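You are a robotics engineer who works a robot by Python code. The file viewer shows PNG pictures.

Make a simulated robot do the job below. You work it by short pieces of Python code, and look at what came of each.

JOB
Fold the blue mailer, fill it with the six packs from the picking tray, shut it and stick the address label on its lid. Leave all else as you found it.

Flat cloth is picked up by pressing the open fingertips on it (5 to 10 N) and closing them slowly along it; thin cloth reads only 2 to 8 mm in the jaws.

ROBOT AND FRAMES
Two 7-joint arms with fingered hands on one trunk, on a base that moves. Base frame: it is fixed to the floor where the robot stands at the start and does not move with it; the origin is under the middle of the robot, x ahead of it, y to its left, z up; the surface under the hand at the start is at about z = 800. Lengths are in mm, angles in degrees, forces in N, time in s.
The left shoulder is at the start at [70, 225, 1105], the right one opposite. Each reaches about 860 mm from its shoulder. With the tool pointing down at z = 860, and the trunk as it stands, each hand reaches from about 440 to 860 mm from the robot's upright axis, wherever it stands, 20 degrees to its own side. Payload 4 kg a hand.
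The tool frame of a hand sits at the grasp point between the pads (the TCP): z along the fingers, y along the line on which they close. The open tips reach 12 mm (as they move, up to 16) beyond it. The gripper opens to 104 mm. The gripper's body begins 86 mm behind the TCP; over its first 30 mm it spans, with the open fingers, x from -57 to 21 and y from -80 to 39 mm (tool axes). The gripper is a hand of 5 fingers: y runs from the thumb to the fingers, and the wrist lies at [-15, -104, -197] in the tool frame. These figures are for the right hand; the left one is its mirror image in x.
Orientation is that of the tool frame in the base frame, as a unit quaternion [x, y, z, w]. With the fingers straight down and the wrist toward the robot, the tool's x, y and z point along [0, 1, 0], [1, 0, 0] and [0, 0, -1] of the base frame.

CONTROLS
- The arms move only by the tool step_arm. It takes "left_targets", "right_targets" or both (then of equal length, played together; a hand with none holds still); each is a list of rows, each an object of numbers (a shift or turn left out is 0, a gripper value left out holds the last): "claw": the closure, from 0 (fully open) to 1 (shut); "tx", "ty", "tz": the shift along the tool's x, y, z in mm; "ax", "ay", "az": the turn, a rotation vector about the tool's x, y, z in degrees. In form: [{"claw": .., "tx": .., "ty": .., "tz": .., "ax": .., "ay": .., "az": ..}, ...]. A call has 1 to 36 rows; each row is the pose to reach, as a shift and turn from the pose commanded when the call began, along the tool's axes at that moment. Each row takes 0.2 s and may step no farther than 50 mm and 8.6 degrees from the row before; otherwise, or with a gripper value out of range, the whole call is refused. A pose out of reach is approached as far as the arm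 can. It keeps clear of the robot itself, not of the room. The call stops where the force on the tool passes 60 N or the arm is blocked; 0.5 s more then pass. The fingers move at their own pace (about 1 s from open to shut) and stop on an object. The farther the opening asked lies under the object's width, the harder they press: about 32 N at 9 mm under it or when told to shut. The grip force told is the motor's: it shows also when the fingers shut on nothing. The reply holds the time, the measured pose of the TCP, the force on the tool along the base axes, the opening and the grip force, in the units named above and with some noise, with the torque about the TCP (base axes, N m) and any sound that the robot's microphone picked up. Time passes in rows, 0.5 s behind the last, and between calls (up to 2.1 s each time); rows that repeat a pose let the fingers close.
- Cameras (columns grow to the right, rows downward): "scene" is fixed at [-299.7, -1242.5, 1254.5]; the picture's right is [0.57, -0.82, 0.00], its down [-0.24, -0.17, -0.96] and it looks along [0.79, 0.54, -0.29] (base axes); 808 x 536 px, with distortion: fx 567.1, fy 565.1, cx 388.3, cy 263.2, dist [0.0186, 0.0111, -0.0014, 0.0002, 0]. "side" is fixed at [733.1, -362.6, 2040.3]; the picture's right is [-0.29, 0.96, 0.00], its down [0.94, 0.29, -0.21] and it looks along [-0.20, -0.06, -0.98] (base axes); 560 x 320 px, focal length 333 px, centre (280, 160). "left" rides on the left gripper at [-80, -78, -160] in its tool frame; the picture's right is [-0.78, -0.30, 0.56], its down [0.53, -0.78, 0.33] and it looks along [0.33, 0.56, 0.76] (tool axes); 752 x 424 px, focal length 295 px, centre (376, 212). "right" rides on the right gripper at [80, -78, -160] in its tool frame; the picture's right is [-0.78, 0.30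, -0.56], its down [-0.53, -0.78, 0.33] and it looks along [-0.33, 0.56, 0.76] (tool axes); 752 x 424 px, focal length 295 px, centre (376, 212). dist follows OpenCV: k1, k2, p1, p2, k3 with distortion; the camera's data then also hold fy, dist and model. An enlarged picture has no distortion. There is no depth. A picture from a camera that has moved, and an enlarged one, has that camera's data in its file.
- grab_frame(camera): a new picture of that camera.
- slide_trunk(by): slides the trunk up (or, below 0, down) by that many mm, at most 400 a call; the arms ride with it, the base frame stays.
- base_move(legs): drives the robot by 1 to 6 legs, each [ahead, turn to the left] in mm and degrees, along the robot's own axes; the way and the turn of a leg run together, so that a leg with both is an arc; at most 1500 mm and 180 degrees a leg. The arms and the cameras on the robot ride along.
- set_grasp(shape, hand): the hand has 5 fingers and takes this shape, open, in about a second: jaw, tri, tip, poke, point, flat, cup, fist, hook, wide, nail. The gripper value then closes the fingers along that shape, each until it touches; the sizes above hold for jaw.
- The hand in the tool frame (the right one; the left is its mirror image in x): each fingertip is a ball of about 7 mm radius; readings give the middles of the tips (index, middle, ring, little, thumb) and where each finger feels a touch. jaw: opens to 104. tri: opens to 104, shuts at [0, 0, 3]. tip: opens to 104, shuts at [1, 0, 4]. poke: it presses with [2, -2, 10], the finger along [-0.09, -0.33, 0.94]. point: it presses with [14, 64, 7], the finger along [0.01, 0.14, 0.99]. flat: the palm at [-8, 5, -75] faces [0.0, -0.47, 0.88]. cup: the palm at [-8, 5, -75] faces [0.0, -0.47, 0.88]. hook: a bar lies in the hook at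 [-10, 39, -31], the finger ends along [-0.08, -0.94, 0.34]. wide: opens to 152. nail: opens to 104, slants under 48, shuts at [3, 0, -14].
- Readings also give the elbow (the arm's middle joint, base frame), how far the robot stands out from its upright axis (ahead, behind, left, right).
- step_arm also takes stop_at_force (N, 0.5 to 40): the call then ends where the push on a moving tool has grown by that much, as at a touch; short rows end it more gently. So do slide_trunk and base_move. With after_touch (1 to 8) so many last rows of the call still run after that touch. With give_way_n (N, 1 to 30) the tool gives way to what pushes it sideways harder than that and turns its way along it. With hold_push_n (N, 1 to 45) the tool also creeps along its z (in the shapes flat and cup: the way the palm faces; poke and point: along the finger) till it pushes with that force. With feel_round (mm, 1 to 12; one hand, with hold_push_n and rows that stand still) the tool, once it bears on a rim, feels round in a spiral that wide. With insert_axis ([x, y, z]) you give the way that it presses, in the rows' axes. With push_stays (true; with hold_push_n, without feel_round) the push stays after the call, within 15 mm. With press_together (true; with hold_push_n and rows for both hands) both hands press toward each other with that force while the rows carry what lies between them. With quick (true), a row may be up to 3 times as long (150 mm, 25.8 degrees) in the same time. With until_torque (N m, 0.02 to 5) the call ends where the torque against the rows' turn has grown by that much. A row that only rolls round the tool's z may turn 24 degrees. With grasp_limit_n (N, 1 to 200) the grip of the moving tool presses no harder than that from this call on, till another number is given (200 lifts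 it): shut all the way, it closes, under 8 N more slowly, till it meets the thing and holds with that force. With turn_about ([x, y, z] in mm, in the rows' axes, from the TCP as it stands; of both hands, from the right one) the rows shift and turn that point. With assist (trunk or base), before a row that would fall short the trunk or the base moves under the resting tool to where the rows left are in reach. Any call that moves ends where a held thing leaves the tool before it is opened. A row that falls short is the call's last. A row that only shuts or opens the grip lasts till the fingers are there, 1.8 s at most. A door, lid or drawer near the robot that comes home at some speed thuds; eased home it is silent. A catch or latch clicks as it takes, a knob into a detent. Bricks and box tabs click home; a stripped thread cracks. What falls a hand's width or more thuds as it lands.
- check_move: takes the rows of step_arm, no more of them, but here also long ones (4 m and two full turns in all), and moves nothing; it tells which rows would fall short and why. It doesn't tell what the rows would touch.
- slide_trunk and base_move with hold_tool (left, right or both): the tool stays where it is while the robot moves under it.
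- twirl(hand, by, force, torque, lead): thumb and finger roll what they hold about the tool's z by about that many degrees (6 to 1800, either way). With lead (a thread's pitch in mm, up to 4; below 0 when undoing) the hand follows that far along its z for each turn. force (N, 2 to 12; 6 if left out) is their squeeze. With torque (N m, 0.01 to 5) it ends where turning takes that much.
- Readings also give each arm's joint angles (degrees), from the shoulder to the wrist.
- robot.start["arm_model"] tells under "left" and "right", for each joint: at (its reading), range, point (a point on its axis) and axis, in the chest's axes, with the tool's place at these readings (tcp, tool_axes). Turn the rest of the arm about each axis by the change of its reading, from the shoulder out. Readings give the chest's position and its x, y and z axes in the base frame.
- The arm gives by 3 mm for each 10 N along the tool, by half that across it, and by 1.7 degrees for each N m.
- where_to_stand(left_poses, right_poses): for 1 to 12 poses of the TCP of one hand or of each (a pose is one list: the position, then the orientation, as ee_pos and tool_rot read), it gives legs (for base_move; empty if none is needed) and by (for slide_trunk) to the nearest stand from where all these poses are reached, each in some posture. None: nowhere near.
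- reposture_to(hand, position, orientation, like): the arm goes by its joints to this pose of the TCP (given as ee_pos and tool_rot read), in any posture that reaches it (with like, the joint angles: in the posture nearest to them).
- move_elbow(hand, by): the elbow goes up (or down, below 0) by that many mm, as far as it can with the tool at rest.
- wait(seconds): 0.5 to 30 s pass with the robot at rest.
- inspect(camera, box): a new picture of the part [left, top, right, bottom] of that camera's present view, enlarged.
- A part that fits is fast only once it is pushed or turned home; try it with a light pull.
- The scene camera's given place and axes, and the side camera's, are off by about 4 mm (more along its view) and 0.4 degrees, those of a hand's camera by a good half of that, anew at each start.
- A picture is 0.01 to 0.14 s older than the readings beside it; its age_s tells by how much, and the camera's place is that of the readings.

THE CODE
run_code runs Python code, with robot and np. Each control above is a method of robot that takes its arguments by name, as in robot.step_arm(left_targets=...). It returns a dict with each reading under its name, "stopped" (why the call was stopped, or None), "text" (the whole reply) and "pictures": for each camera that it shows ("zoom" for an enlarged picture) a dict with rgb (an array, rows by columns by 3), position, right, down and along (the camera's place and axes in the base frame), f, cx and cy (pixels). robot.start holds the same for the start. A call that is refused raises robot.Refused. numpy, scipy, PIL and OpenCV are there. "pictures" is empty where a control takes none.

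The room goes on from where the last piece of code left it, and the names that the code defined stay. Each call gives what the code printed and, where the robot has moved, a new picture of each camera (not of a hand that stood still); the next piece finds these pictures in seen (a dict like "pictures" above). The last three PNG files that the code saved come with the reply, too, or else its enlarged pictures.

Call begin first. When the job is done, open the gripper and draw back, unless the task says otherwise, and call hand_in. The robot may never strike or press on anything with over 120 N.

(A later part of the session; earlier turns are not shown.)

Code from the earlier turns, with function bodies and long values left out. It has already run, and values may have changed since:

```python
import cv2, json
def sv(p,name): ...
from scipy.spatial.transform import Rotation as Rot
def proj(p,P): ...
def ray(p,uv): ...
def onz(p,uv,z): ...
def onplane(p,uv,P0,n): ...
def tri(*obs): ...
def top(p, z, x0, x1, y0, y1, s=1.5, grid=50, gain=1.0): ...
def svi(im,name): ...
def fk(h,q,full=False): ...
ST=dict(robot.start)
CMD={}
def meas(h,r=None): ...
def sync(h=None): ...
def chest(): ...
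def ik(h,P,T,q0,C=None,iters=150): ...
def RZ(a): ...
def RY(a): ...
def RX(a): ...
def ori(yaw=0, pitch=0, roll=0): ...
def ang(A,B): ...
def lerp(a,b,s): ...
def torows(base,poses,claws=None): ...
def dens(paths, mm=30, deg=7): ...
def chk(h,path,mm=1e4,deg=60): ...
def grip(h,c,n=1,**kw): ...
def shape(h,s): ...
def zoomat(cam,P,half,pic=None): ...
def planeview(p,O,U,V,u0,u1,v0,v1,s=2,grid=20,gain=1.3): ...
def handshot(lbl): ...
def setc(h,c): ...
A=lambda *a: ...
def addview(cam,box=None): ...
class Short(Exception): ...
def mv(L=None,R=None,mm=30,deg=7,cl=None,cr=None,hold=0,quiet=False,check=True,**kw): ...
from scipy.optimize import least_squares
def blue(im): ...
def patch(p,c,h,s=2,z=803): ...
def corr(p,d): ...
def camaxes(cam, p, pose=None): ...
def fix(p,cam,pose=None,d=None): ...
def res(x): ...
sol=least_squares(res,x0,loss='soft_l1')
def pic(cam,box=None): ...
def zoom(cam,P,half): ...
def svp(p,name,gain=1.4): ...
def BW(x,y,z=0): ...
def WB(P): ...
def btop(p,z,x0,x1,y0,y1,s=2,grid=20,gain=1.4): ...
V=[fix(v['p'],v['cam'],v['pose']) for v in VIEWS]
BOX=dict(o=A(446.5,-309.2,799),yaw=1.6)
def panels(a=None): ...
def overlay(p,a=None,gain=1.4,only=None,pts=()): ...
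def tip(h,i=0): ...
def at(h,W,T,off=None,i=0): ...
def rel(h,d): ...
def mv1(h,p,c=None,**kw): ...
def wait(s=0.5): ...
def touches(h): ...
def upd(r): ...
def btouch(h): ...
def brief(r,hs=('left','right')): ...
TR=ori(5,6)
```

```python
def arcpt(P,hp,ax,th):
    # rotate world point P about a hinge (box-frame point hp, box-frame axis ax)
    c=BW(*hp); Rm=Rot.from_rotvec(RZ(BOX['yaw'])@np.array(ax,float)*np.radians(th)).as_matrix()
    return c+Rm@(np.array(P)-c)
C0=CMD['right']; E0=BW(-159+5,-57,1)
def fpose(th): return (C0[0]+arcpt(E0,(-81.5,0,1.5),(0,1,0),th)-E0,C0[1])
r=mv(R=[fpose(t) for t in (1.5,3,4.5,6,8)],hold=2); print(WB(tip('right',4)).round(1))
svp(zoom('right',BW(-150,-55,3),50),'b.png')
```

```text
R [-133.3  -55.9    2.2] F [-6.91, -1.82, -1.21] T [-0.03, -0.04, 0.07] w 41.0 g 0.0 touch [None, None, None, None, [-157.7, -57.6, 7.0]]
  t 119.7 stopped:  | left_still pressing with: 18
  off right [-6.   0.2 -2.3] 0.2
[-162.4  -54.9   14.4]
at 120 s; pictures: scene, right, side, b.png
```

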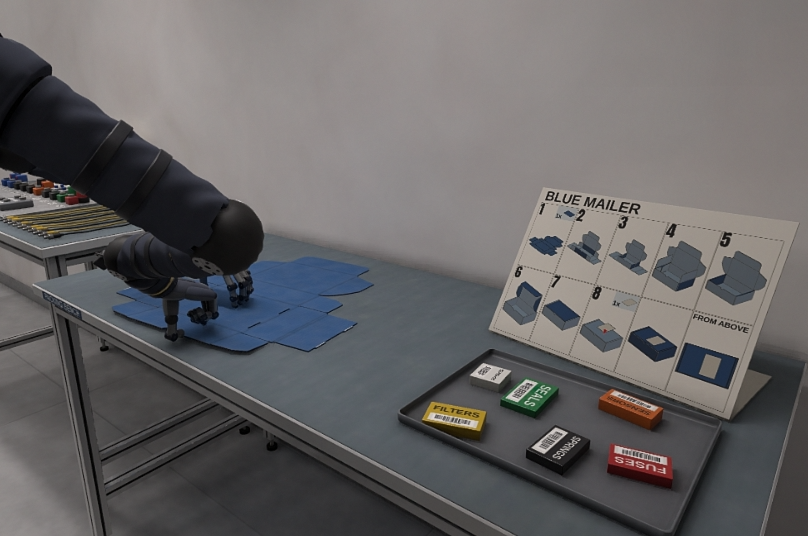

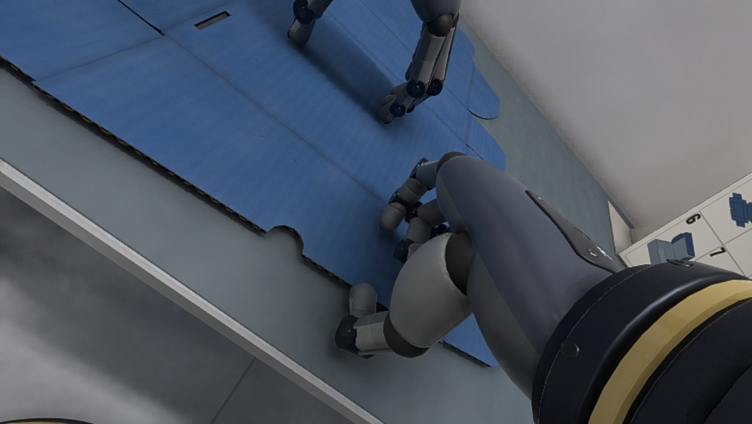

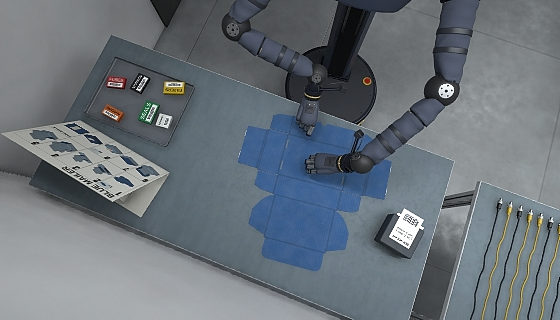

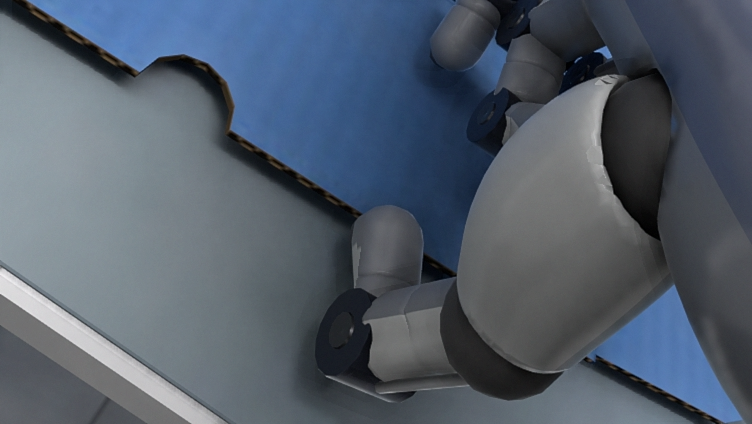

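```python
def fpose(th,k=0.6):
    E=arcpt(E0,(-81.5,0,1.5),(0,1,0),th)
    Rm=Rot.from_rotvec(RZ(BOX['yaw'])@A(0,1,0)*np.radians(k*max(0,th-8))).as_matrix()
    return (E+Rm@(C0[0]-E0),Rm@C0[1])
for t0,t1 in((8,20),(20,35),(35,50)):
    r=mv(R=[fpose(t) for t in np.linspace(t0,t1,6)[1:]],hold=2); t=WB(tip('right',4)); print(t.round(1))
    if r.get('right_touch') is None: break
svp(zoom('right',BW(-130,-30,40),90),'b.png')
```

```text
R [-126.2  -54.7   16.4] F [0.28, -0.04, 0.16] T [0.01, 0.01, -0.01] w 40.6 g 0.1 touch None
  t 121.2 stopped:  | left_still pressing with: 18
[-155.1  -55.8   32.4]
at 121 s; pictures: scene, right, side, b.png
```

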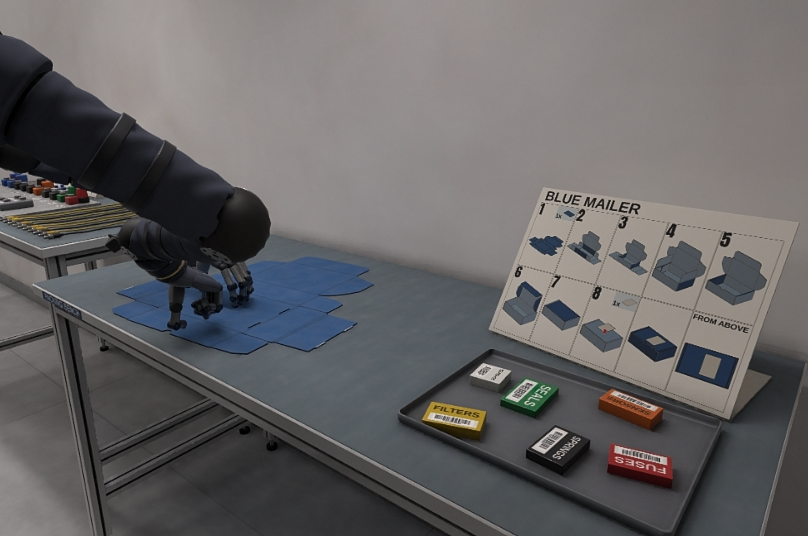

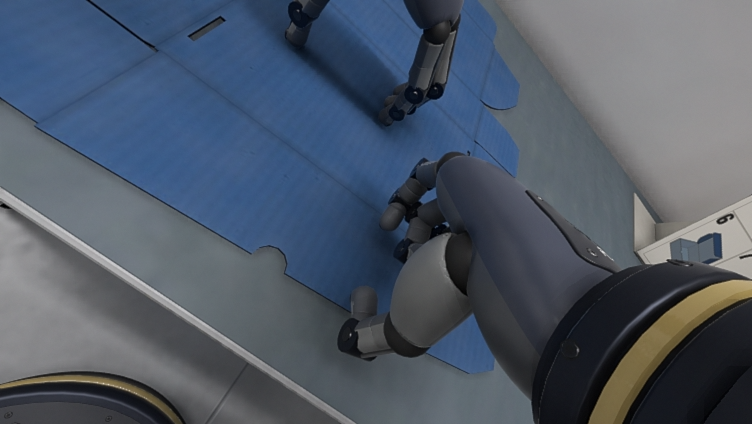

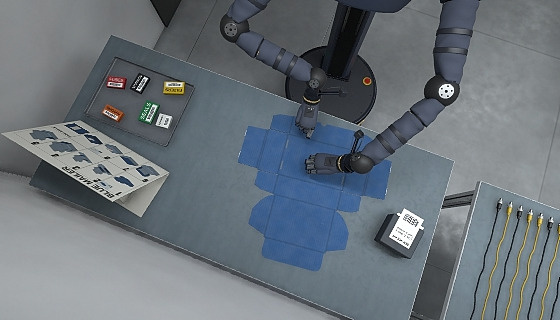

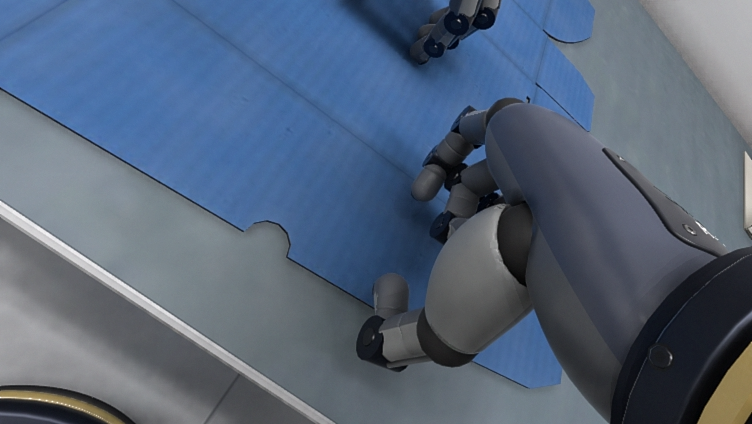

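```python
mv(R=rel('right',[-22,0,0]),quiet=True)
r=mv(L=[CMD['left']]*6,hold_push_n=30,push_stays=True)
TR=ori(1.6,5)
mv(R=at('right',BW(-170,-45,14),TR,i=4),quiet=True)
r=mv(R=rel('right',[0,0,-12]),mm=1,stop_at_force=3)
mv(R=rel('right',[0,0,-1.5]),hold=1)
r=mv(R=rel('right',[12,0,0]),mm=1.5,hold=2)
for k in range(5):
    if -r['right_wrist_force'][0]>14: break
    r=mv(R=rel('right',[2.5,0,0]),mm=1.25,hold=2); print(WB(tip('right',4)).round(1))
svi(overlay(pic('left')),'a.png')
```

```text
L [ 7.2 27.2 13.3] F [-1.44, 1.66, 27.82] T [0.15, 0.1, 0.02] w 76.0 g 0.2 touch [[-0.4, -20.9, 2.1], [16.8, -16.5, 3.3], None, None, [0.2, 81.8, 2.6]]
  t 123.2 stopped:  | left_still pressing with: 30
  off left [ 2.2 -1.6 -1.5] 0.4
R [-140.   -44.3   -5.1] F [0.8, 0.4, 0.0] T [-0.02, -0.01, 0.02] w 40.6 g 0.1 touch None
  t 127.0 stopped: stopped in row 8 (right hand): the force on the tool changed by as much as  | left_still pressing with: 30
  off right [-0.6  1.4  5.6] 0.2
R [-139.9  -44.8   -5.6] F [-1.5, 0.2, 2.8] T [-0.03, 0.07, 0.0] w 40.6 g 0.1 touch [None, None, None, None, [-171.5, -46.9, -1.4]]
  t 127.5 stopped:  | left_still pressing with: 30
R [-132.4  -46.4   -3.9] F [-5.9, -0.9, 3.38] T [0.01, 0.08, 0.05] w 41.1 g 0.0 touch [None, None, None, None, [-160.4, -48.9, 0.5]]
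  t 129.7 stopped:  | left_still pressing with: 30
  off right [-4.4 -1.9  2.7] 0.2
R [-132.   -46.4   -5.3] F [-9.65, -2.11, 4.96] T [-0.05, 0.13, 0.03] w 41.1 g 0.1 touch [None, None, None, None, [-160.5, -47.4, -0.3]]
  t 130.6 stopped:  | left_still pressing with: 30
  off right [-6.5 -1.9  1.3] 0.4
[-163.6  -45.1    6.6]
R [-129.9  -46.3   -6. ] F [-12.91, -2.39, 4.57] T [0.01, 0.07, 0.03] w 41.0 g 0.0 touch [None, None, None, None, [-158.2, -48.5, -1.3]]
  t 131.9 stopped:  | left_still pressing with: 30
  off right [-6.9 -1.7  0.6] 0.5
[-160.7  -46.1    5.4]
at 132 s; pictures: scene, right, side, a.png
```

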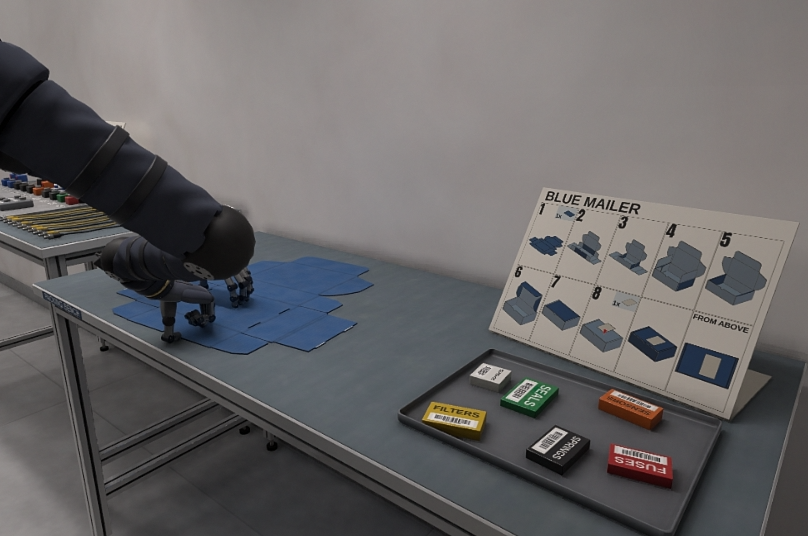

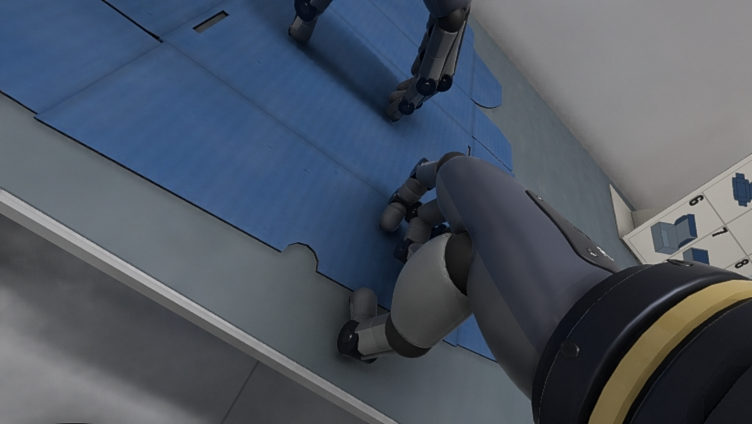

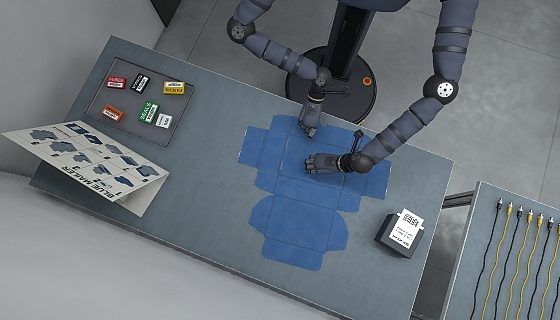

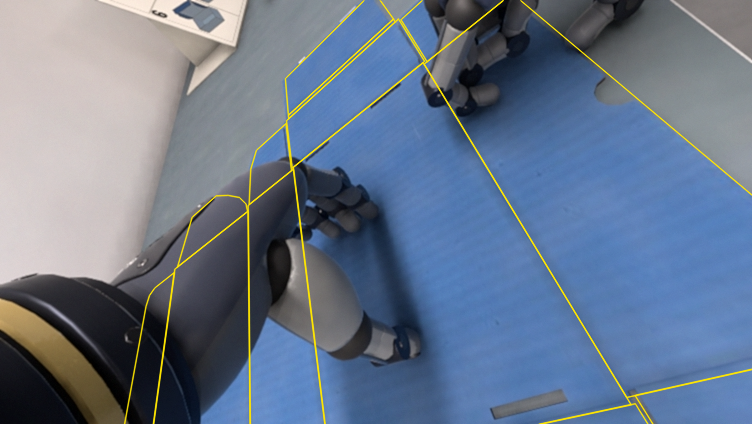

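```python
C0=CMD['right']; E0=BW(-158.2+7.5,-48,-0.5)
def fpose(th,k=0.0):
    E=arcpt(E0,(-81,0,1.5),(0,1,0),th)
    Rm=Rot.from_rotvec(RZ(BOX['yaw'])@A(0,1,0)*np.radians(k*max(0,th-8))).as_matrix()
    return (E+Rm@(C0[0]-E0),Rm@C0[1])
ts=[0,7,13,19,25,32,40]
for t0,t1 in zip(ts[:-1],ts[1:]):
    r=mv(R=[fpose(t) for t in np.linspace(t0,t1,5)[1:]],hold=2,quiet=True); b=btouch('right')
    if b is None: print('lost',t1); break
    c=np.array(b[4]); a=np.arctan2(c[2]-1.5,-81-c[0]); F=np.array(r['right_mean force'])
    print(t1,c,'ang %.1f r %.1f'%(np.degrees(a),np.hypot(c[2]-1.5,-81-c[0])),'N %.1f T %.1f'%(F@A(-np.cos(a),0,np.sin(a)),-F@A(np.sin(a),0,np.cos(a))),r['left_mean force'])
svp(zoom('right',BW(-130,-30,40),90),'b.png')
```

```text
lost 7
at 134 s; pictures: scene, right, side, b.png
```

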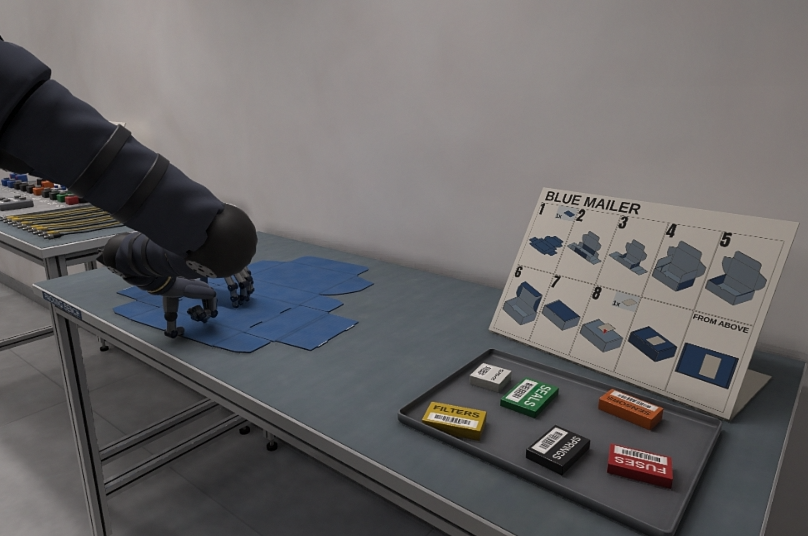

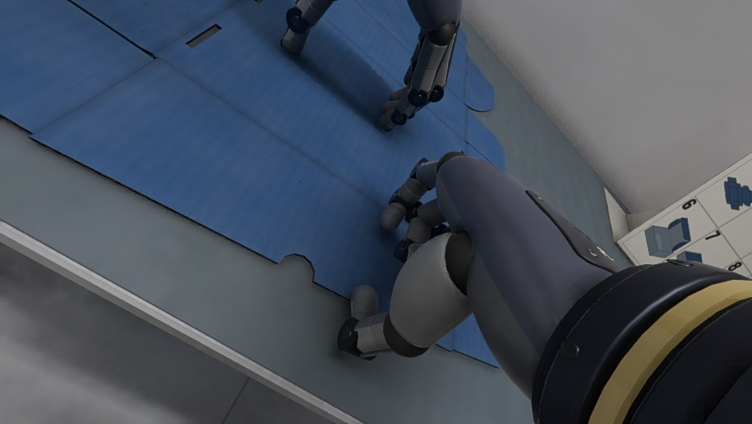

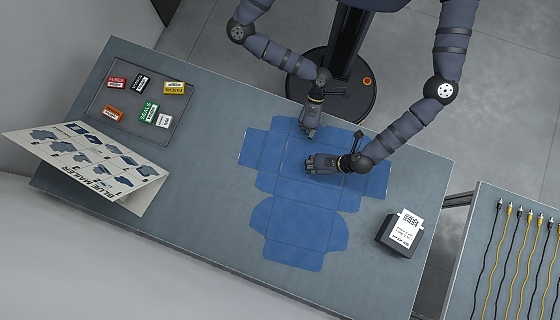

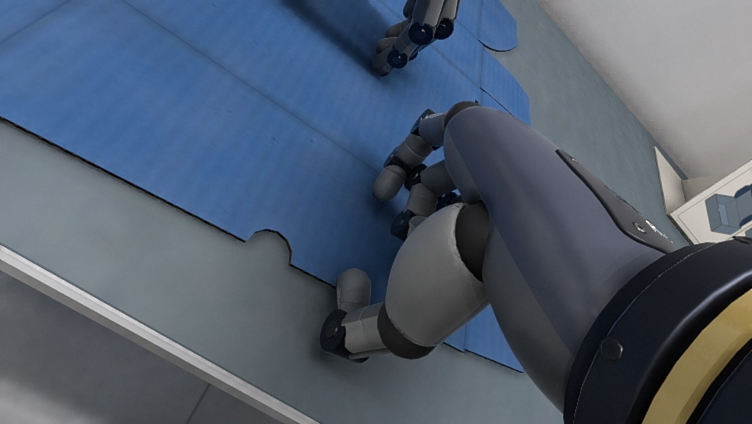

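```python
mv(R=rel('right',[-10,0,50]),quiet=True)
mv(R=(A(300,-620,930),ori(30)),quiet=True)
sync('left'); mv(L=rel('left',[0,0,60]),quiet=True)
mv(L=(A(330,-100,930),ori(-30)),quiet=True)
REF=V[0]; FEw=sol.x[25:].reshape(-1,2); BOX0=dict(o=A(446.5,-309.2,800.6),yaw=1.6)
FEb=np.array([(RZ(1.6).T@(A(x,y,800.6)-BOX0['o']))[:2] for x,y in FEw])
def bpatch(p,box,c,h,s=2,z=2.2):
    xs=c[0]-(np.arange(2*h*s+1)-h*s)/s; ys=c[1]-(np.arange(2*h*s+1)-h*s)/s
    Y,X=np.meshgrid(ys,xs); P=np.stack([X,Y,np.full_like(X,z)],-1)@RZ(box['yaw']).T+box['o']; uv=proj(p,P).astype(np.float32)
    H,W=p['rgb'].shape[:2]; ok=(uv[...,0]>0)&(uv[...,0]<W-1)&(uv[...,1]>0)&(uv[...,1]<H-1)
    b=cv2.remap(np.clip(blue(np.array(p['rgb'])),0.12,0.33),uv[...,0],uv[...,1],cv2.INTER_LINEAR)
    return cv2.GaussianBlur(b,(0,0),1.5),ok
def locate(ps,feats=None,h=14,srch=16,it=2):
    for _ in range(it):
        src=[];dst=[]
        for p in ps:
            for fi in (feats if feats is not None else range(len(FEb))):
                c=FEb[fi]; hh=22 if fi<4 else h
                t,_ok=bpatch(REF,BOX0,c,hh,z=1.1); im,ok=bpatch(p,BOX,c,hh+srch)
                if ok.mean()<0.97: continue
                m=cv2.matchTemplate(im,t,cv2.TM_CCOEFF_NORMED); i,j=np.unravel_index(m.argmax(),m.shape)
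                if m.max()<(0.7 if fi<4 else 0.95) or min(i,j)<1 or max(i,j)>m.shape[0]-2: continue
                src.append(c); dst.append(c-A(i-2*srch,j-2*srch)/2)
        src=np.array(src); dst=np.array(dst)
        if len(src)<2: print('few',len(src)); return
        f=lambda x:((src@RZ(x[2])[:2,:2].T+x[:2])-dst).ravel()
        s=least_squares(f,[0,0,0],loss='cauchy'); BOX['o']=BW(s.x[0],s.x[1],0); BOX['yaw']+=s.x[2]
    print('box',BOX['o'].round(1),round(BOX['yaw'],2),'n',len(src),'res',np.median(np.abs(f(s.x))).round(1))
ps=pic('side',[215,95,425,285]); locate([ps,pic('left'),pic('right')])
svi(overlay(ps),'a.png')
svi(top(pic('left'),800.4,200,330,-450,-50,s=3,grid=10,gain=1.4),'b.png')
svi(top(pic('right'),800.4,200,330,-650,-250,s=3,grid=10,gain=1.4),'c.png')
```

```text
resync left [ -2.2   3.6 -17.4]
box [ 451.8 -308.7  800.6] 2.82 n 47 res 0.4
at 140 s; pictures: scene, right, left, side, a.png, b.png, c.png
```

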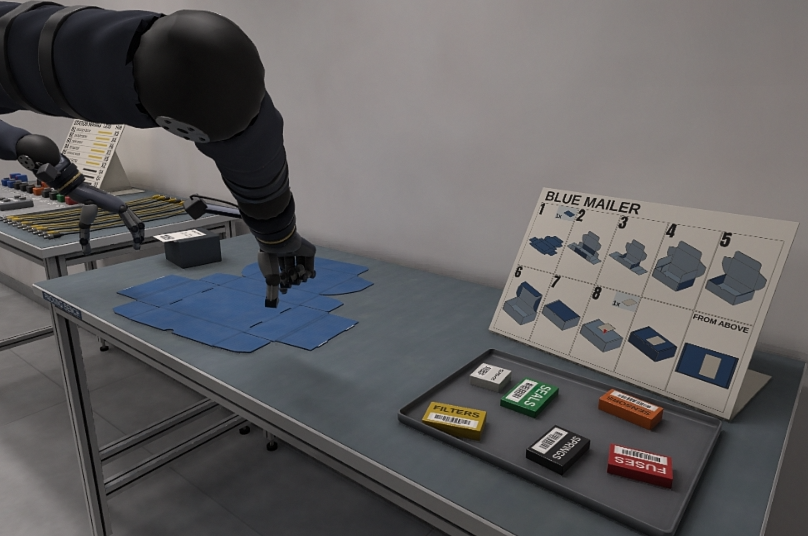

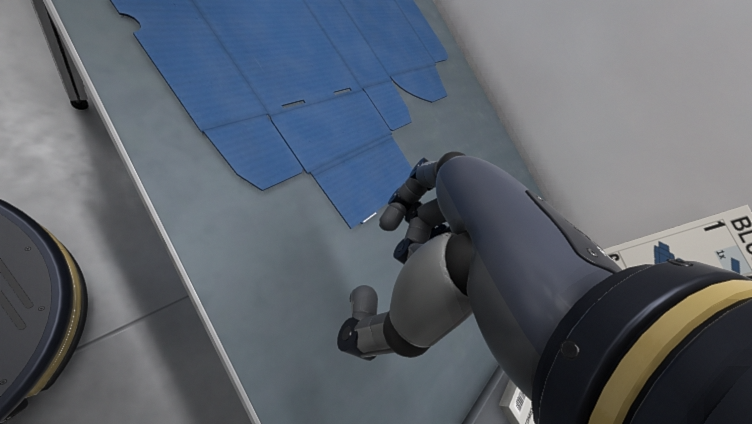

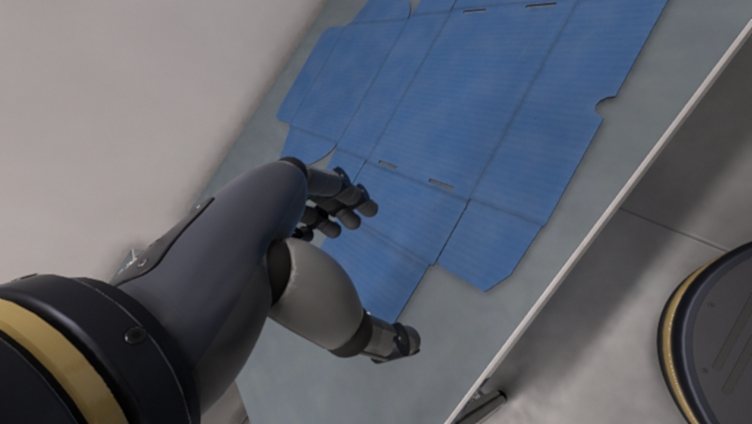

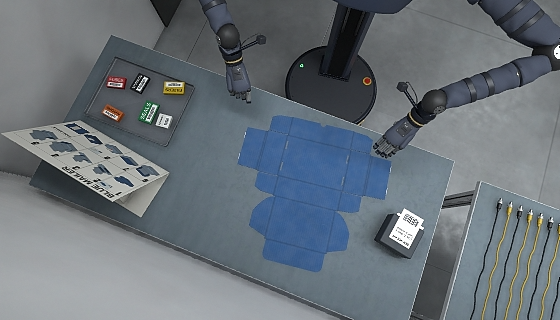

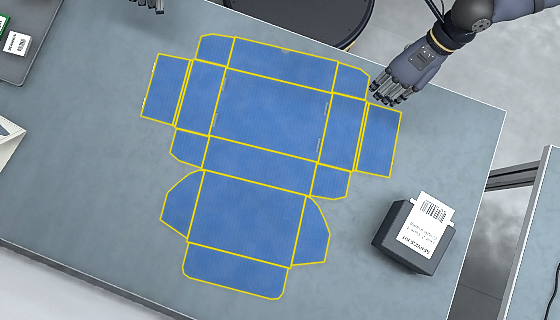

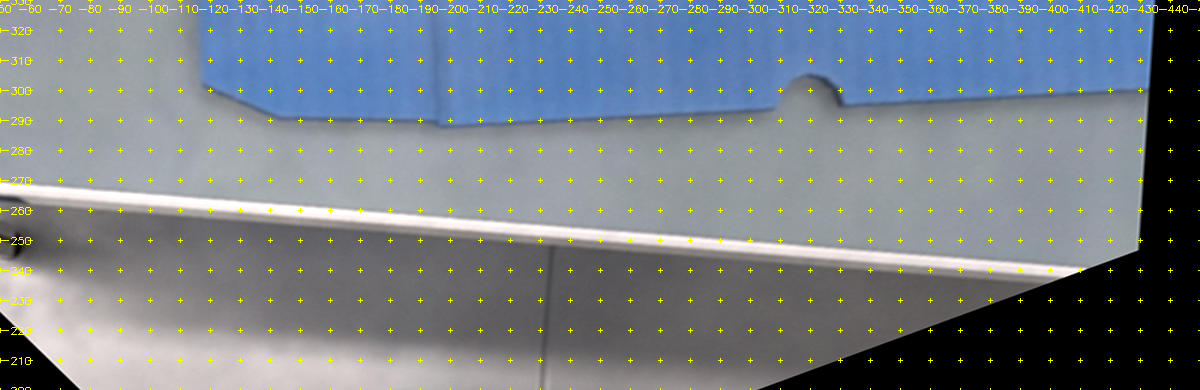

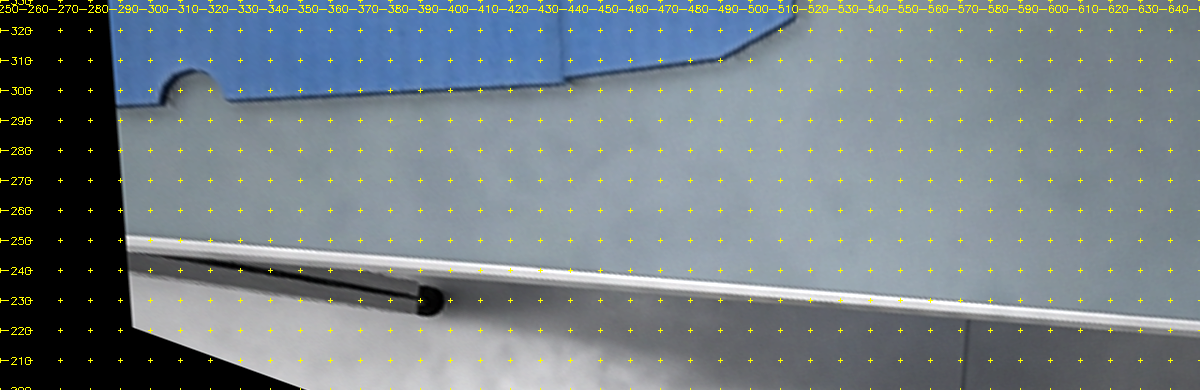

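```python
def caps(h,sh,c=0.0):
    K=[((-15,-104,-197),(-15,-104,-197),50,'wrist'),((-15,-104,-197),(-15,-66,-146),36,'flange'),((-15,-68,-121),(-15,-42,-141),12,'flange'),((-38,-55,-131),(8,-55,-131),12,'flange'),
       ((80,-78,-160),(80,-92,-178),24,'cam'),((80,-92,-178),(10,-90,-170),10,'cam')]
    for x in(6,-15,-38): K.append(((x,-50,-116),(x,24,-84),15,'palm'))
    def chain(pts,rs,n):
        for a,b,r_ in zip(pts[:-1],pts[1:],rs): K.append((a,b,r_,n))
    I=lambda xs,vs: tuple(np.interp(c,xs,[v[k] for v in vs]) for k in range(len(vs[0])))
    def curled(x,k,n): chain([(x,32-5*k,-80),(x,30-8*k,-29-4*k),(x,3-3*k,-30-4*k),(x,-7,-55)],(9,8,7),n)
    def jawf(x,n,dz=0):
        pip=I((0,.6,1),((57,-38),(48,-34),(30,-28))); dip=I((0,.6,1),((62,-14),(40,-8),(15,-6))); tp=I((0,.6,1),((59,4),(28,4),(6,4)))
        chain([(x*1.1,31,-80),(x,pip[0],pip[1]+dz),(x,dip[0],dip[1]+dz),(x,tp[0],tp[1]+dz)],(9,8,7.3),n)
    def jawt():
        m=I((0,.6,1),((-43,-52),(-43,-52),(-29,-50))); ip=I((0,.6,1),((-53,-17),(-38,-16),(-15,-17))); tp=I((0,.6,1),((-59,2),(-28,3),(-7,3)))
        chain([(5,-30,-88),(2,)+m,(1,)+ip,(0,)+tp],(14,9,7.5),'thumb')
    if sh in('jaw','tri'):
        jawf(6,'index'); jawf(-11,'middle'); jawt()
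        if sh=='jaw': jawf(-28,'ring',-4); jawf(-44,'little',-17)
        else: curled(-26,1,'ring'); curled(-40,2,'little')
    elif sh=='flat':
        for x0,t,n in((10,(12.5,93,-20),'index'),(-10,(-11,99,-12),'middle'),(-29,(-33,90,-16),'ring'),(-45,(-56,67,-29),'little')): chain([(x0,30,-80),t],(8.5,),n)
        chain([(5,-25,-92),(25,0,-72),(43,56,-47)],(14,9),'thumb')
    else:
        curled(-10,0,'middle'); curled(-26,1,'ring'); curled(-40,2,'little')
        if sh=='tip': jawf(2,'index'); jawt()
        if sh=='point': chain([(11,30,-80),(12,44,-37),(13,54,-14),(14,62,0)],(9,8,7.3),'index'); chain([(5,-28,-88),(15,-8,-52),(18,12,-35),(18,31,-27)],(14,9,7.5),'thumb')
        if sh=='poke': chain([(9,30,-80),(5,18,-36),(3,8,-11),(2,2,4)],(9,8,7.3),'index'); chain([(5,-30,-88),(8,-43,-50),(12,-17,-26),(12,0,-38)],(14,9,7.5),'thumb')
        if sh=='fist': curled(7,0,'index'); chain([(5,-28,-88),(15,-20,-52),(19,0,-32),(19,18,-19)],(14,9,7.5),'thumb')
        if sh=='nail': chain([(9,30,-80),(3,54,-43),(2,41,-20),(1,28,-13.6)],(9,8,7),'index'); chain([(5,-30,-88),(2,-48,-53),(1,-52,-18),(1,-29,-15)],(14,9,7.5),'thumb')
    C=[];Rr=[];N=[]
    for a,b,r_,n in K:
        a=np.array(a,float); b=np.array(b,float); m=int(np.linalg.norm(b-a)/5)+1
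        for s in np.linspace(0,1,m+1): C.append(a+(b-a)*s); Rr.append(r_); N.append(n)
    C=np.array(C)
    if h=='left': C[:,0]*=-1
    return C,np.array(Rr,float),np.array(N)
def polydist(Q,P,M):
    n=M[:3,2]; dn=(Q-P[0])@n; e1=M[:3,0]; e2=M[:3,1]
    q=np.c_[(Q-P[0])@e1,(Q-P[0])@e2]; p=np.c_[(P-P[0])@e1,(P-P[0])@e2]
    dmin=np.full(len(Q),1e9); sg=[]
    for a,b in zip(p,np.roll(p,-1,0)):
        t=np.clip((q-a)@(b-a)/((b-a)@(b-a)),0,1); dmin=np.minimum(dmin,np.linalg.norm(q-a-t[:,None]*(b-a),axis=1)); sg.append((b-a)[0]*(q-a)[:,1]-(b-a)[1]*(q-a)[:,0])
    sg=np.array(sg); ins=(sg>=0).all(0)|(sg<=0).all(0)
    return np.hypot(np.where(ins,0,dmin),dn)-1.5
def edge_x(y): return 247.5+0.083*(y+300)
def clear(h,pose,sh,c=0,a=None,lim=12,other=None,skip=(),pn=None):
    C,Rr,N=caps(h,sh,c); Q=pose[0]+C@pose[1].T; out={}
    def rec(name,d):
        for n in set(N):
            v=d[N==n].min()
            if v<lim and name not in skip: out[n+'/'+name]=round(float(v))
    for name,(P,M) in (pn or panels(a)).items(): rec(name,polydist(Q,P,M)-Rr)
    rec('table',np.hypot(np.maximum(Q[:,2]-800.4,0),np.maximum(edge_x(Q[:,1])-Q[:,0],0))-Rr)
    if other:
        C2,R2,N2=caps('left' if h=='right' else 'right',other[1],other[2] if len(other)>2 else 0); Q2=other[0][0]+C2@other[0][1].T
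        d=np.linalg.norm(Q[:,None]-Q2[None],axis=2)-Rr[:,None]-R2[None]
        i,j=np.unravel_index(d.argmin(),d.shape)
        if d.min()<lim+25: out[N[i]+'/other '+N2[j]]=round(float(d.min()))
    return out
def shoulder(h,C=None):
    c,Am=C or chest(); return c+Am@A(69.8,225 if h=='left' else -225,0)
def wrist(h,pose): return pose[0]+pose[1]@A(15 if h=='left' else -15,-104,-197)
def bori(yaw=0,pitch=0,roll=0): return ori(yaw+BOX['yaw'],pitch,roll)
r=upd(robot.slide_trunk(by=-80)); r=upd(robot.base_move(legs=[[0,-5],[80,0]])); sync(); print(ST['chest position'],ST['robot x, y, heading'])
setc('left',0)
mv(L=(BW(-11,25,60),bori(0)),quiet=True)
mv(L=(BW(-11,25,22),bori(0)),quiet=True)
r=mv(L=rel('left',[0,0,-14]),mm=1.5,stop_at_force=3)
r=mv(L=[CMD['left']]*5,hold_push_n=10); print(ST['left_fingertips'],ST['left_touch'],ST['left_joint angles'])
```

```text
[-55.2, -320.8, 1207.8] [-52.9, -319.1, -2.6]
L [-11.2  23.9  12.5] F [0.8, 0.0, 0.5] T [0.02, -0.06, 0.04] w 103.6 g 0.0 touch [None, [50.8, 30.3, 0.2], None, None, None]
  t 149.7 stopped: stopped in row 7 (left hand): the force on the tool changed by as much as w | 
  off left [-0.1 -1.1  4.5] 0.3
L [-10.9  22.8  11.6] F [-1.77, -0.13, 6.53] T [0.1, -0.42, 0.07] w 102.9 g 0.1 touch [None, [49.5, 32.5, 1.9], None, None, [-70.6, 23.0, 1.2]]
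[[-6.2, 57.7, 2.4], [10.9, 59.0, 2.8], [27.7, 58.3, -0.6], [43.2, 57.3, -18.9], [0.5, -58.8, 2.4]] [None, [9.8, 60.3, 10.8], None, None, [0.1, -59.8, 9.4]] [63.9, 28.0, -97.3, 108.8, 23.2, -82.2, 96.5]
at 151 s; pictures: scene, right, left, side
```

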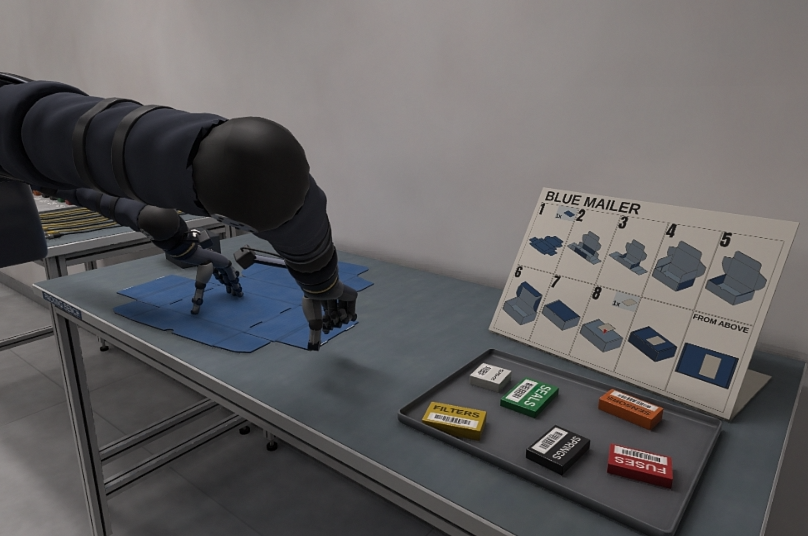

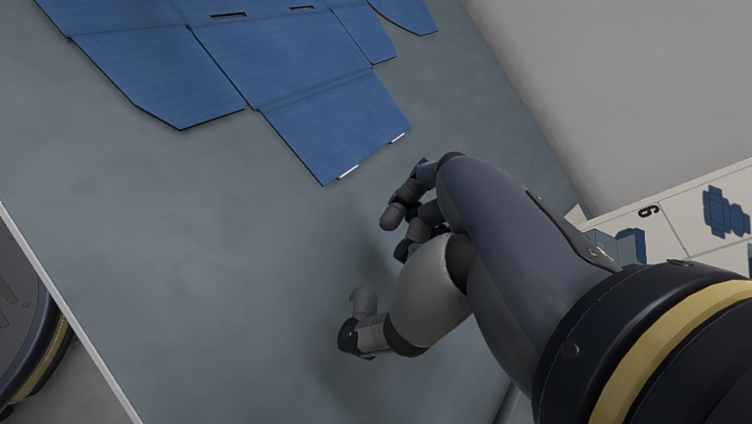

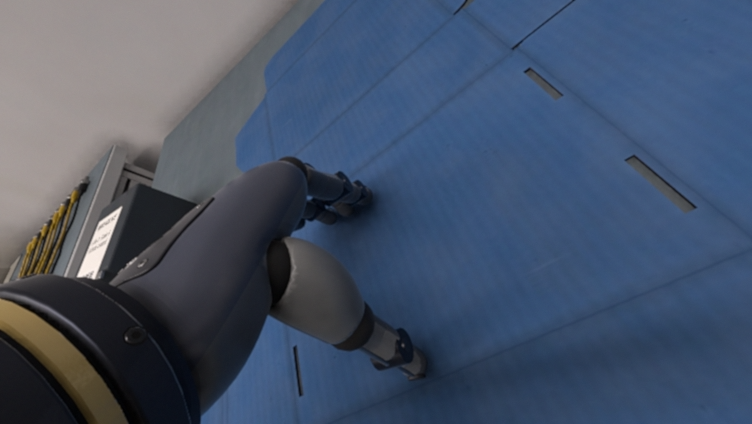

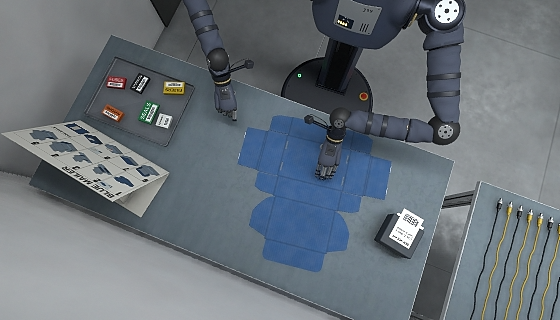

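```python
def carry(h,o,yaw):
    # pose of hand h after moving with the box to (o,yaw)
    Rm=RZ(yaw-BOX['yaw']); P,T=CMD[h]
    return (np.array(o)+Rm@(P-BOX['o']),Rm@T)
CMD['left']=meas('left')
mv(L=[(CMD['left'][0],CMD['left'][1]@RX(1.0))]*3,hold_push_n=10)
o1=A(370,-312,800.6)
r=mv(L=carry('left',o1,-4.8),mm=8,deg=1.5,hold_push_n=10,hold=2)
BOX['o']=o1; BOX['yaw']=-4.8
ps=pic('side',[215,75,425,265]); locate([ps,pic('left'),pic('right')]); svi(overlay(ps),'a.png')
```

```text
L [-11.9  22.8  12.9] F [-3.3, 0.82, 11.91] T [0.15, -0.76, 0.08] w 103.6 g 0.1 touch [None, [49.7, 31.7, 1.2], None, None, None]
L [-86.4  25.9  14.3] F [3.37, 0.78, 10.56] T [0.09, -0.74, 0.08] w 98.8 g 0.0 touch [None, [-24.0, 27.8, 2.9], None, None, None]
  off left [4.2 1.2 1.4] 0.1
box [ 374.3 -309.6  800.6] -1.2 n 2 res 0.5
at 155 s; pictures: scene, left, side, a.png
```

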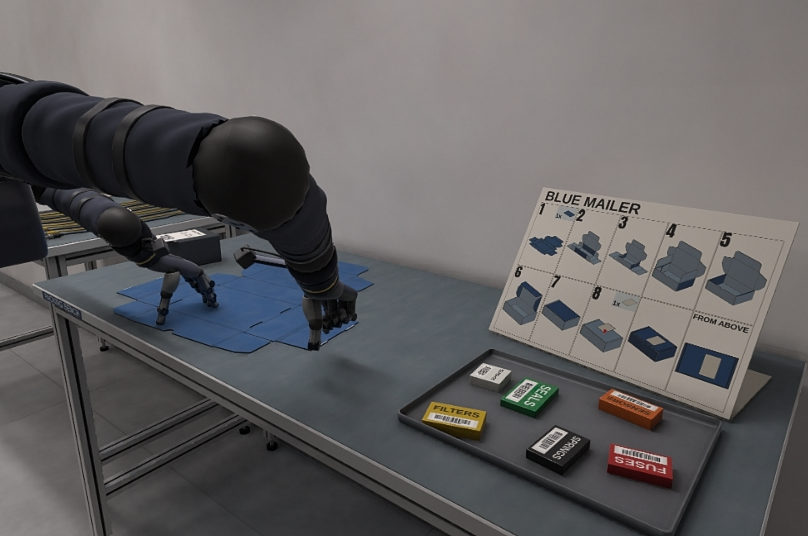

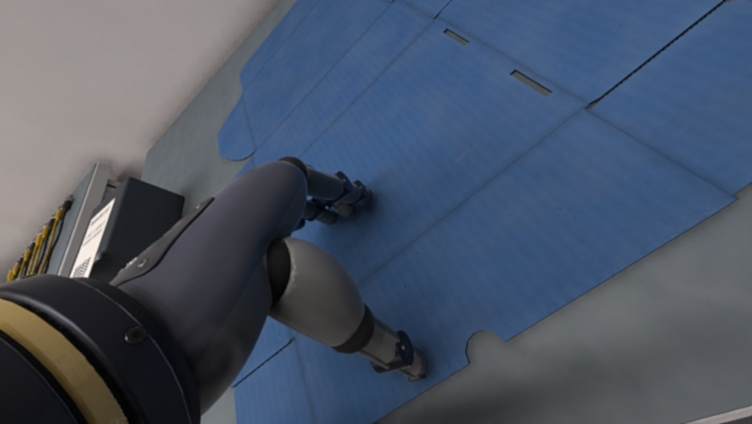

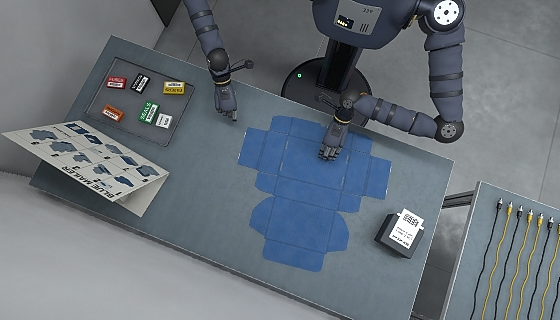

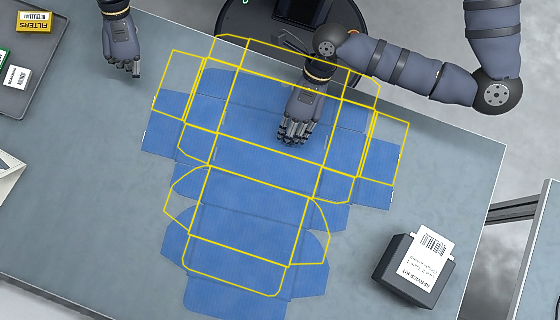

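```python
BOX.update(o=A(451.8,-308.7,800.6),yaw=2.82)
sync(); mv(L=rel('left',[0,0,60]),quiet=True)
shape('left','point'); shape('right','point'); wait()
print(ST['left_fingertips'][0],ST['right_fingertips'][0])
PT={'left':A(-14,62,0),'right':A(14,62,0)}
locate([pic('side',[215,95,425,285]),pic('left'),pic('right')])
TL=bori(-42,8); TR=bori(48,8)
mv(L=[at('left',BW(45,90,70),TL,PT['left']),at('left',BW(45,90,18),TL,PT['left'])],R=[at('right',BW(45,-90,70),TR,PT['right']),at('right',BW(45,-90,18),TR,PT['right'])])
r=mv(L=rel('left',[0,0,-13]),mm=1.5,stop_at_force=3)
r=mv(R=rel('right',[0,0,-13]),mm=1.5,stop_at_force=3)
r=mv(L=rel('left',[0,0,-3.5]),R=rel('right',[0,0,-3.5]),mm=1.5,hold=2)
o1=A(400,-310,800.6)
r=mv(L=carry('left',o1,-2),R=carry('right',o1,-2),mm=8,deg=1.5,hold=2)
BOX['o']=o1; BOX['yaw']=-2
ps=pic('side',[215,75,425,265]); locate([ps,pic('left'),pic('right')]); svi(overlay(ps),'a.png')
```

```text
[-12.9, 59.3, 3.0] [13.2, 63.3, -0.8]
box [ 451.7 -308.9  800.6] 2.83 n 39 res 0.1
  resync left [-1.9  1.9 -7.8]
L [  9.  141.1   9.9] F [0.7, -0.6, -0.8] T [0.05, 0.01, -0.04] w 0.0 g 0.1 touch None
R [  15.8 -145.1    9.2] F [-0.2, 0.7, 0.3] T [0.0, 0.0, -0.02] w 96.0 g 0.1 touch None
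L [  9.  140.9  -4.4] F [0.7, 0.6, 0.2] T [-0.04, 0.0, 0.02] w 96.0 g 0.1 touch None
R [  14.  -145.5   -0.6] F [-0.8, -1.0, 3.7] T [0.16, -0.05, 0.01] w 0.0 g 0.2 touch [[45.1, -89.1, 3.3], None, None, None, None]
  t 166.8 stopped: stopped in row 9 (right hand): the force on the tool changed by as much as  | 
  off right [-0.3 -0.5  3. ] 0.3
L [  8.6 140.5  -2.2] F [-1.14, 0.59, 4.86] T [-0.23, -0.2, -0.03] w 0.0 g 0.0 touch [[44.5, 88.0, 2.9], None, None, None, None]
R [  13.7 -145.4   -2.7] F [-0.06, -0.7, 4.63] T [0.29, -0.15, 0.0] w 0.0 g 0.0 touch [[45.3, -88.6, 1.3], None, None, None, None]
  off left [-0.1 -1.   4.9] 1.1
L [-28.6 140.2  -1.6] F [2.18, 0.52, 5.56] T [-0.35, -0.23, 0.11] w 96.1 g 0.1 touch [[4.4, 86.0, 2.7], None, None, None, None]
R [ -46.9 -144.4   -2.3] F [2.49, -0.27, 5.58] T [0.35, -0.2, -0.16] w 95.9 g 0.1 touch [[-10.8, -92.5, 3.6], None, None, None, None]
  off left [ 2.5 -1.4  5.5] 1.1
  off right [3.  0.4 1.8] 0.4
few 0
at 171 s; pictures: scene, right, left, side, a.png
```

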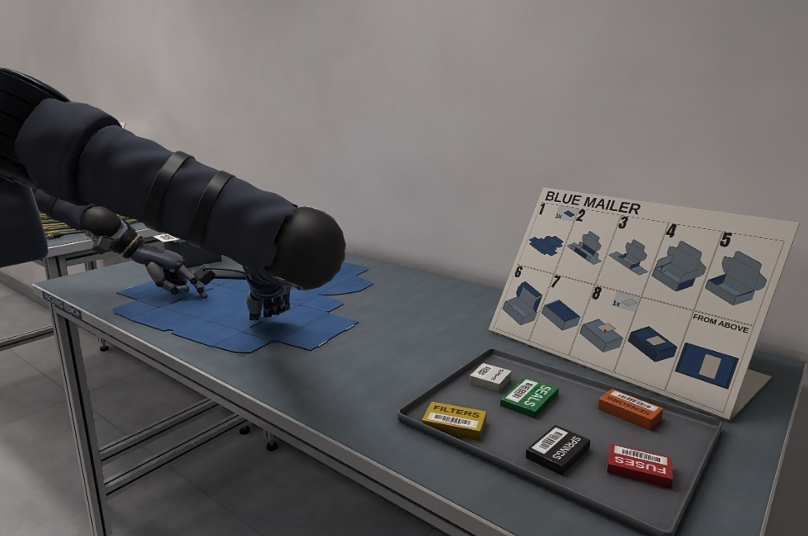

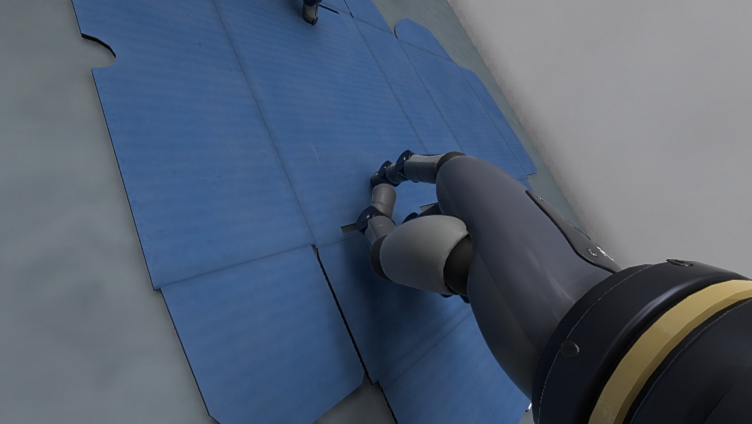

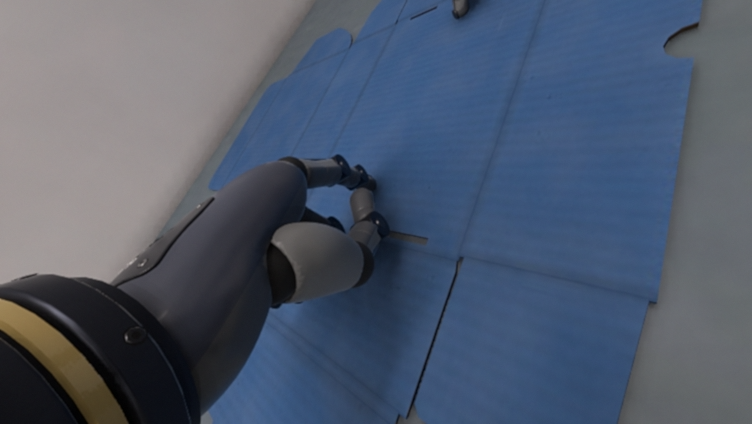

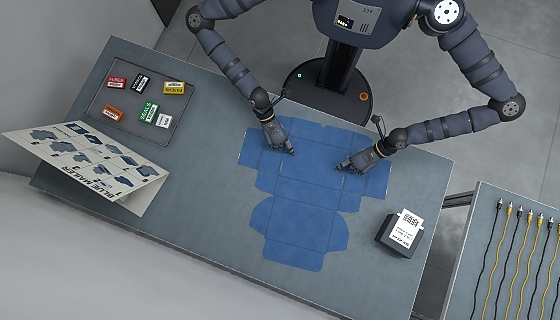

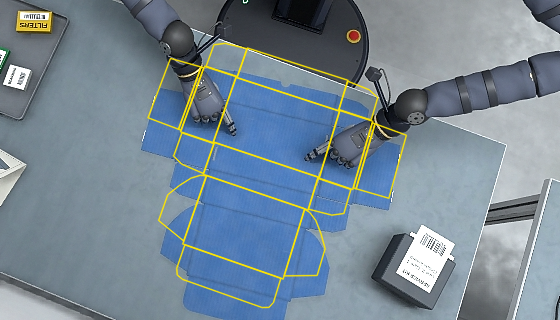

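```python
BOX.update(o=A(451.8,-308.7,800.6),yaw=2.82)
mv(L=rel('left',[0,0,35]),R=rel('right',[0,0,35]),quiet=True)
locate([pic('side',[215,95,425,285]),pic('left'),pic('right')])
TL=bori(-12,0); TR=bori(12,0)
print(clear('left',at('left',BW(92,245,7),TL,PT['left']),'point'))
mv(L=[at('left',BW(92,245,40),TL,PT['left']),at('left',BW(92,245,16),TL,PT['left'])],R=[at('right',BW(92,-245,40),TR,PT['right']),at('right',BW(92,-245,16),TR,PT['right'])])
r=mv(L=rel('left',[0,0,-15]),mm=1.5,stop_at_force=3)
r=mv(R=rel('right',[0,0,-15]),mm=1.5,stop_at_force=3)
r=mv(L=rel('left',[0,0,-2]),R=rel('right',[0,0,-2]),mm=1.5,hold=2)
d=RZ(BOX['yaw'])@A(-10,0,0)
r=mv(L=rel('left',d),R=rel('right',d),mm=3,hold=2)
o1=A(400,-310,800.6)
r=mv(L=carry('left',o1,-2),R=carry('right',o1,-2),mm=6,deg=1.5,hold=2)
BOX['o']=o1; BOX['yaw']=-2
ps=pic('side',[215,75,425,265]); locate([ps,pic('left'),pic('right')]); svi(overlay(ps),'a.png')
```

```text
box [ 451.4 -309.   800.6] 2.84 n 33 res 0.1
{'index/L3': 7, 'index/table': 0}
L [ 36.7 271.2  17.5] F [0.9, -0.1, 0.3] T [-0.01, 0.02, 0.02] w 96.1 g 0.0 touch None
R [  33.  -271.1   17.2] F [0.0, -0.5, -0.1] T [0.0, 0.01, 0.01] w 0.0 g 0.1 touch None
  off left [ 2.4 -0.2  1.5] 0.4
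L [ 34.7 269.3   4.9] F [-0.6, 1.2, 3.0] T [-0.06, -0.11, -0.04] w 0.1 g 0.0 touch [[93.6, 242.3, -0.8], None, None, None, None]
  t 176.8 stopped: stopped in row 10 (left hand): the force on the tool changed by as much as  | 
  off left [ 0.5 -2.2  3.9] 0.6
R [  31.1 -269.9    5.1] F [-0.7, -0.1, 1.5] T [0.06, -0.09, 0.02] w 0.0 g 0.1 touch [[90.1, -243.9, -0.3], None, None, None, None]
  t 179.8 stopped: stopped in row 10 (right hand): the force on the tool changed by as much as | 
  off right [-3.3  1.5  4.1] 0.4
L [ 34.4 270.2   4.6] F [0.09, 0.35, 2.12] T [-0.06, -0.16, -0.01] w 0.1 g 0.1 touch [[94.2, 243.6, 0.4], None, None, None, None]
R [  32.3 -271.7    4.1] F [-0.72, -0.27, 3.76] T [0.11, -0.25, 0.01] w 96.1 g 0.0 touch [[91.4, -243.3, -1.2], None, None, None, None]
L [ 25.5 269.5   3.6] F [0.93, 0.55, 3.34] T [-0.1, -0.22, 0.06] w 0.1 g 0.0 touch [[85.0, 243.2, 0.0], None, None, None, None]
R [  23.9 -271.7    5.3] F [1.25, 0.44, 2.56] T [0.09, -0.17, -0.03] w 96.1 g 0.0 touch [[82.6, -244.3, 0.8], None, None, None, None]
  off right [ 2.9 -1.6  2.2] 0.3
L [ -2.9 267.3   3.1] F [1.53, 0.2, 2.75] T [-0.04, -0.17, 0.08] w 96.1 g 0.0 touch [[52.3, 235.2, -0.2], None, None, None, None]
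R [ -51.3 -269.9    4.4] F [1.78, 0.63, 4.1] T [0.11, -0.26, 0.0] w 96.1 g 0.0 touch [[10.4, -246.2, -0.5], None, None, None, None]
box [ 399.6 -306.9  800.6] -2.2 n 33 res 0.1
at 186 s; pictures: scene, right, left, side, a.png
```

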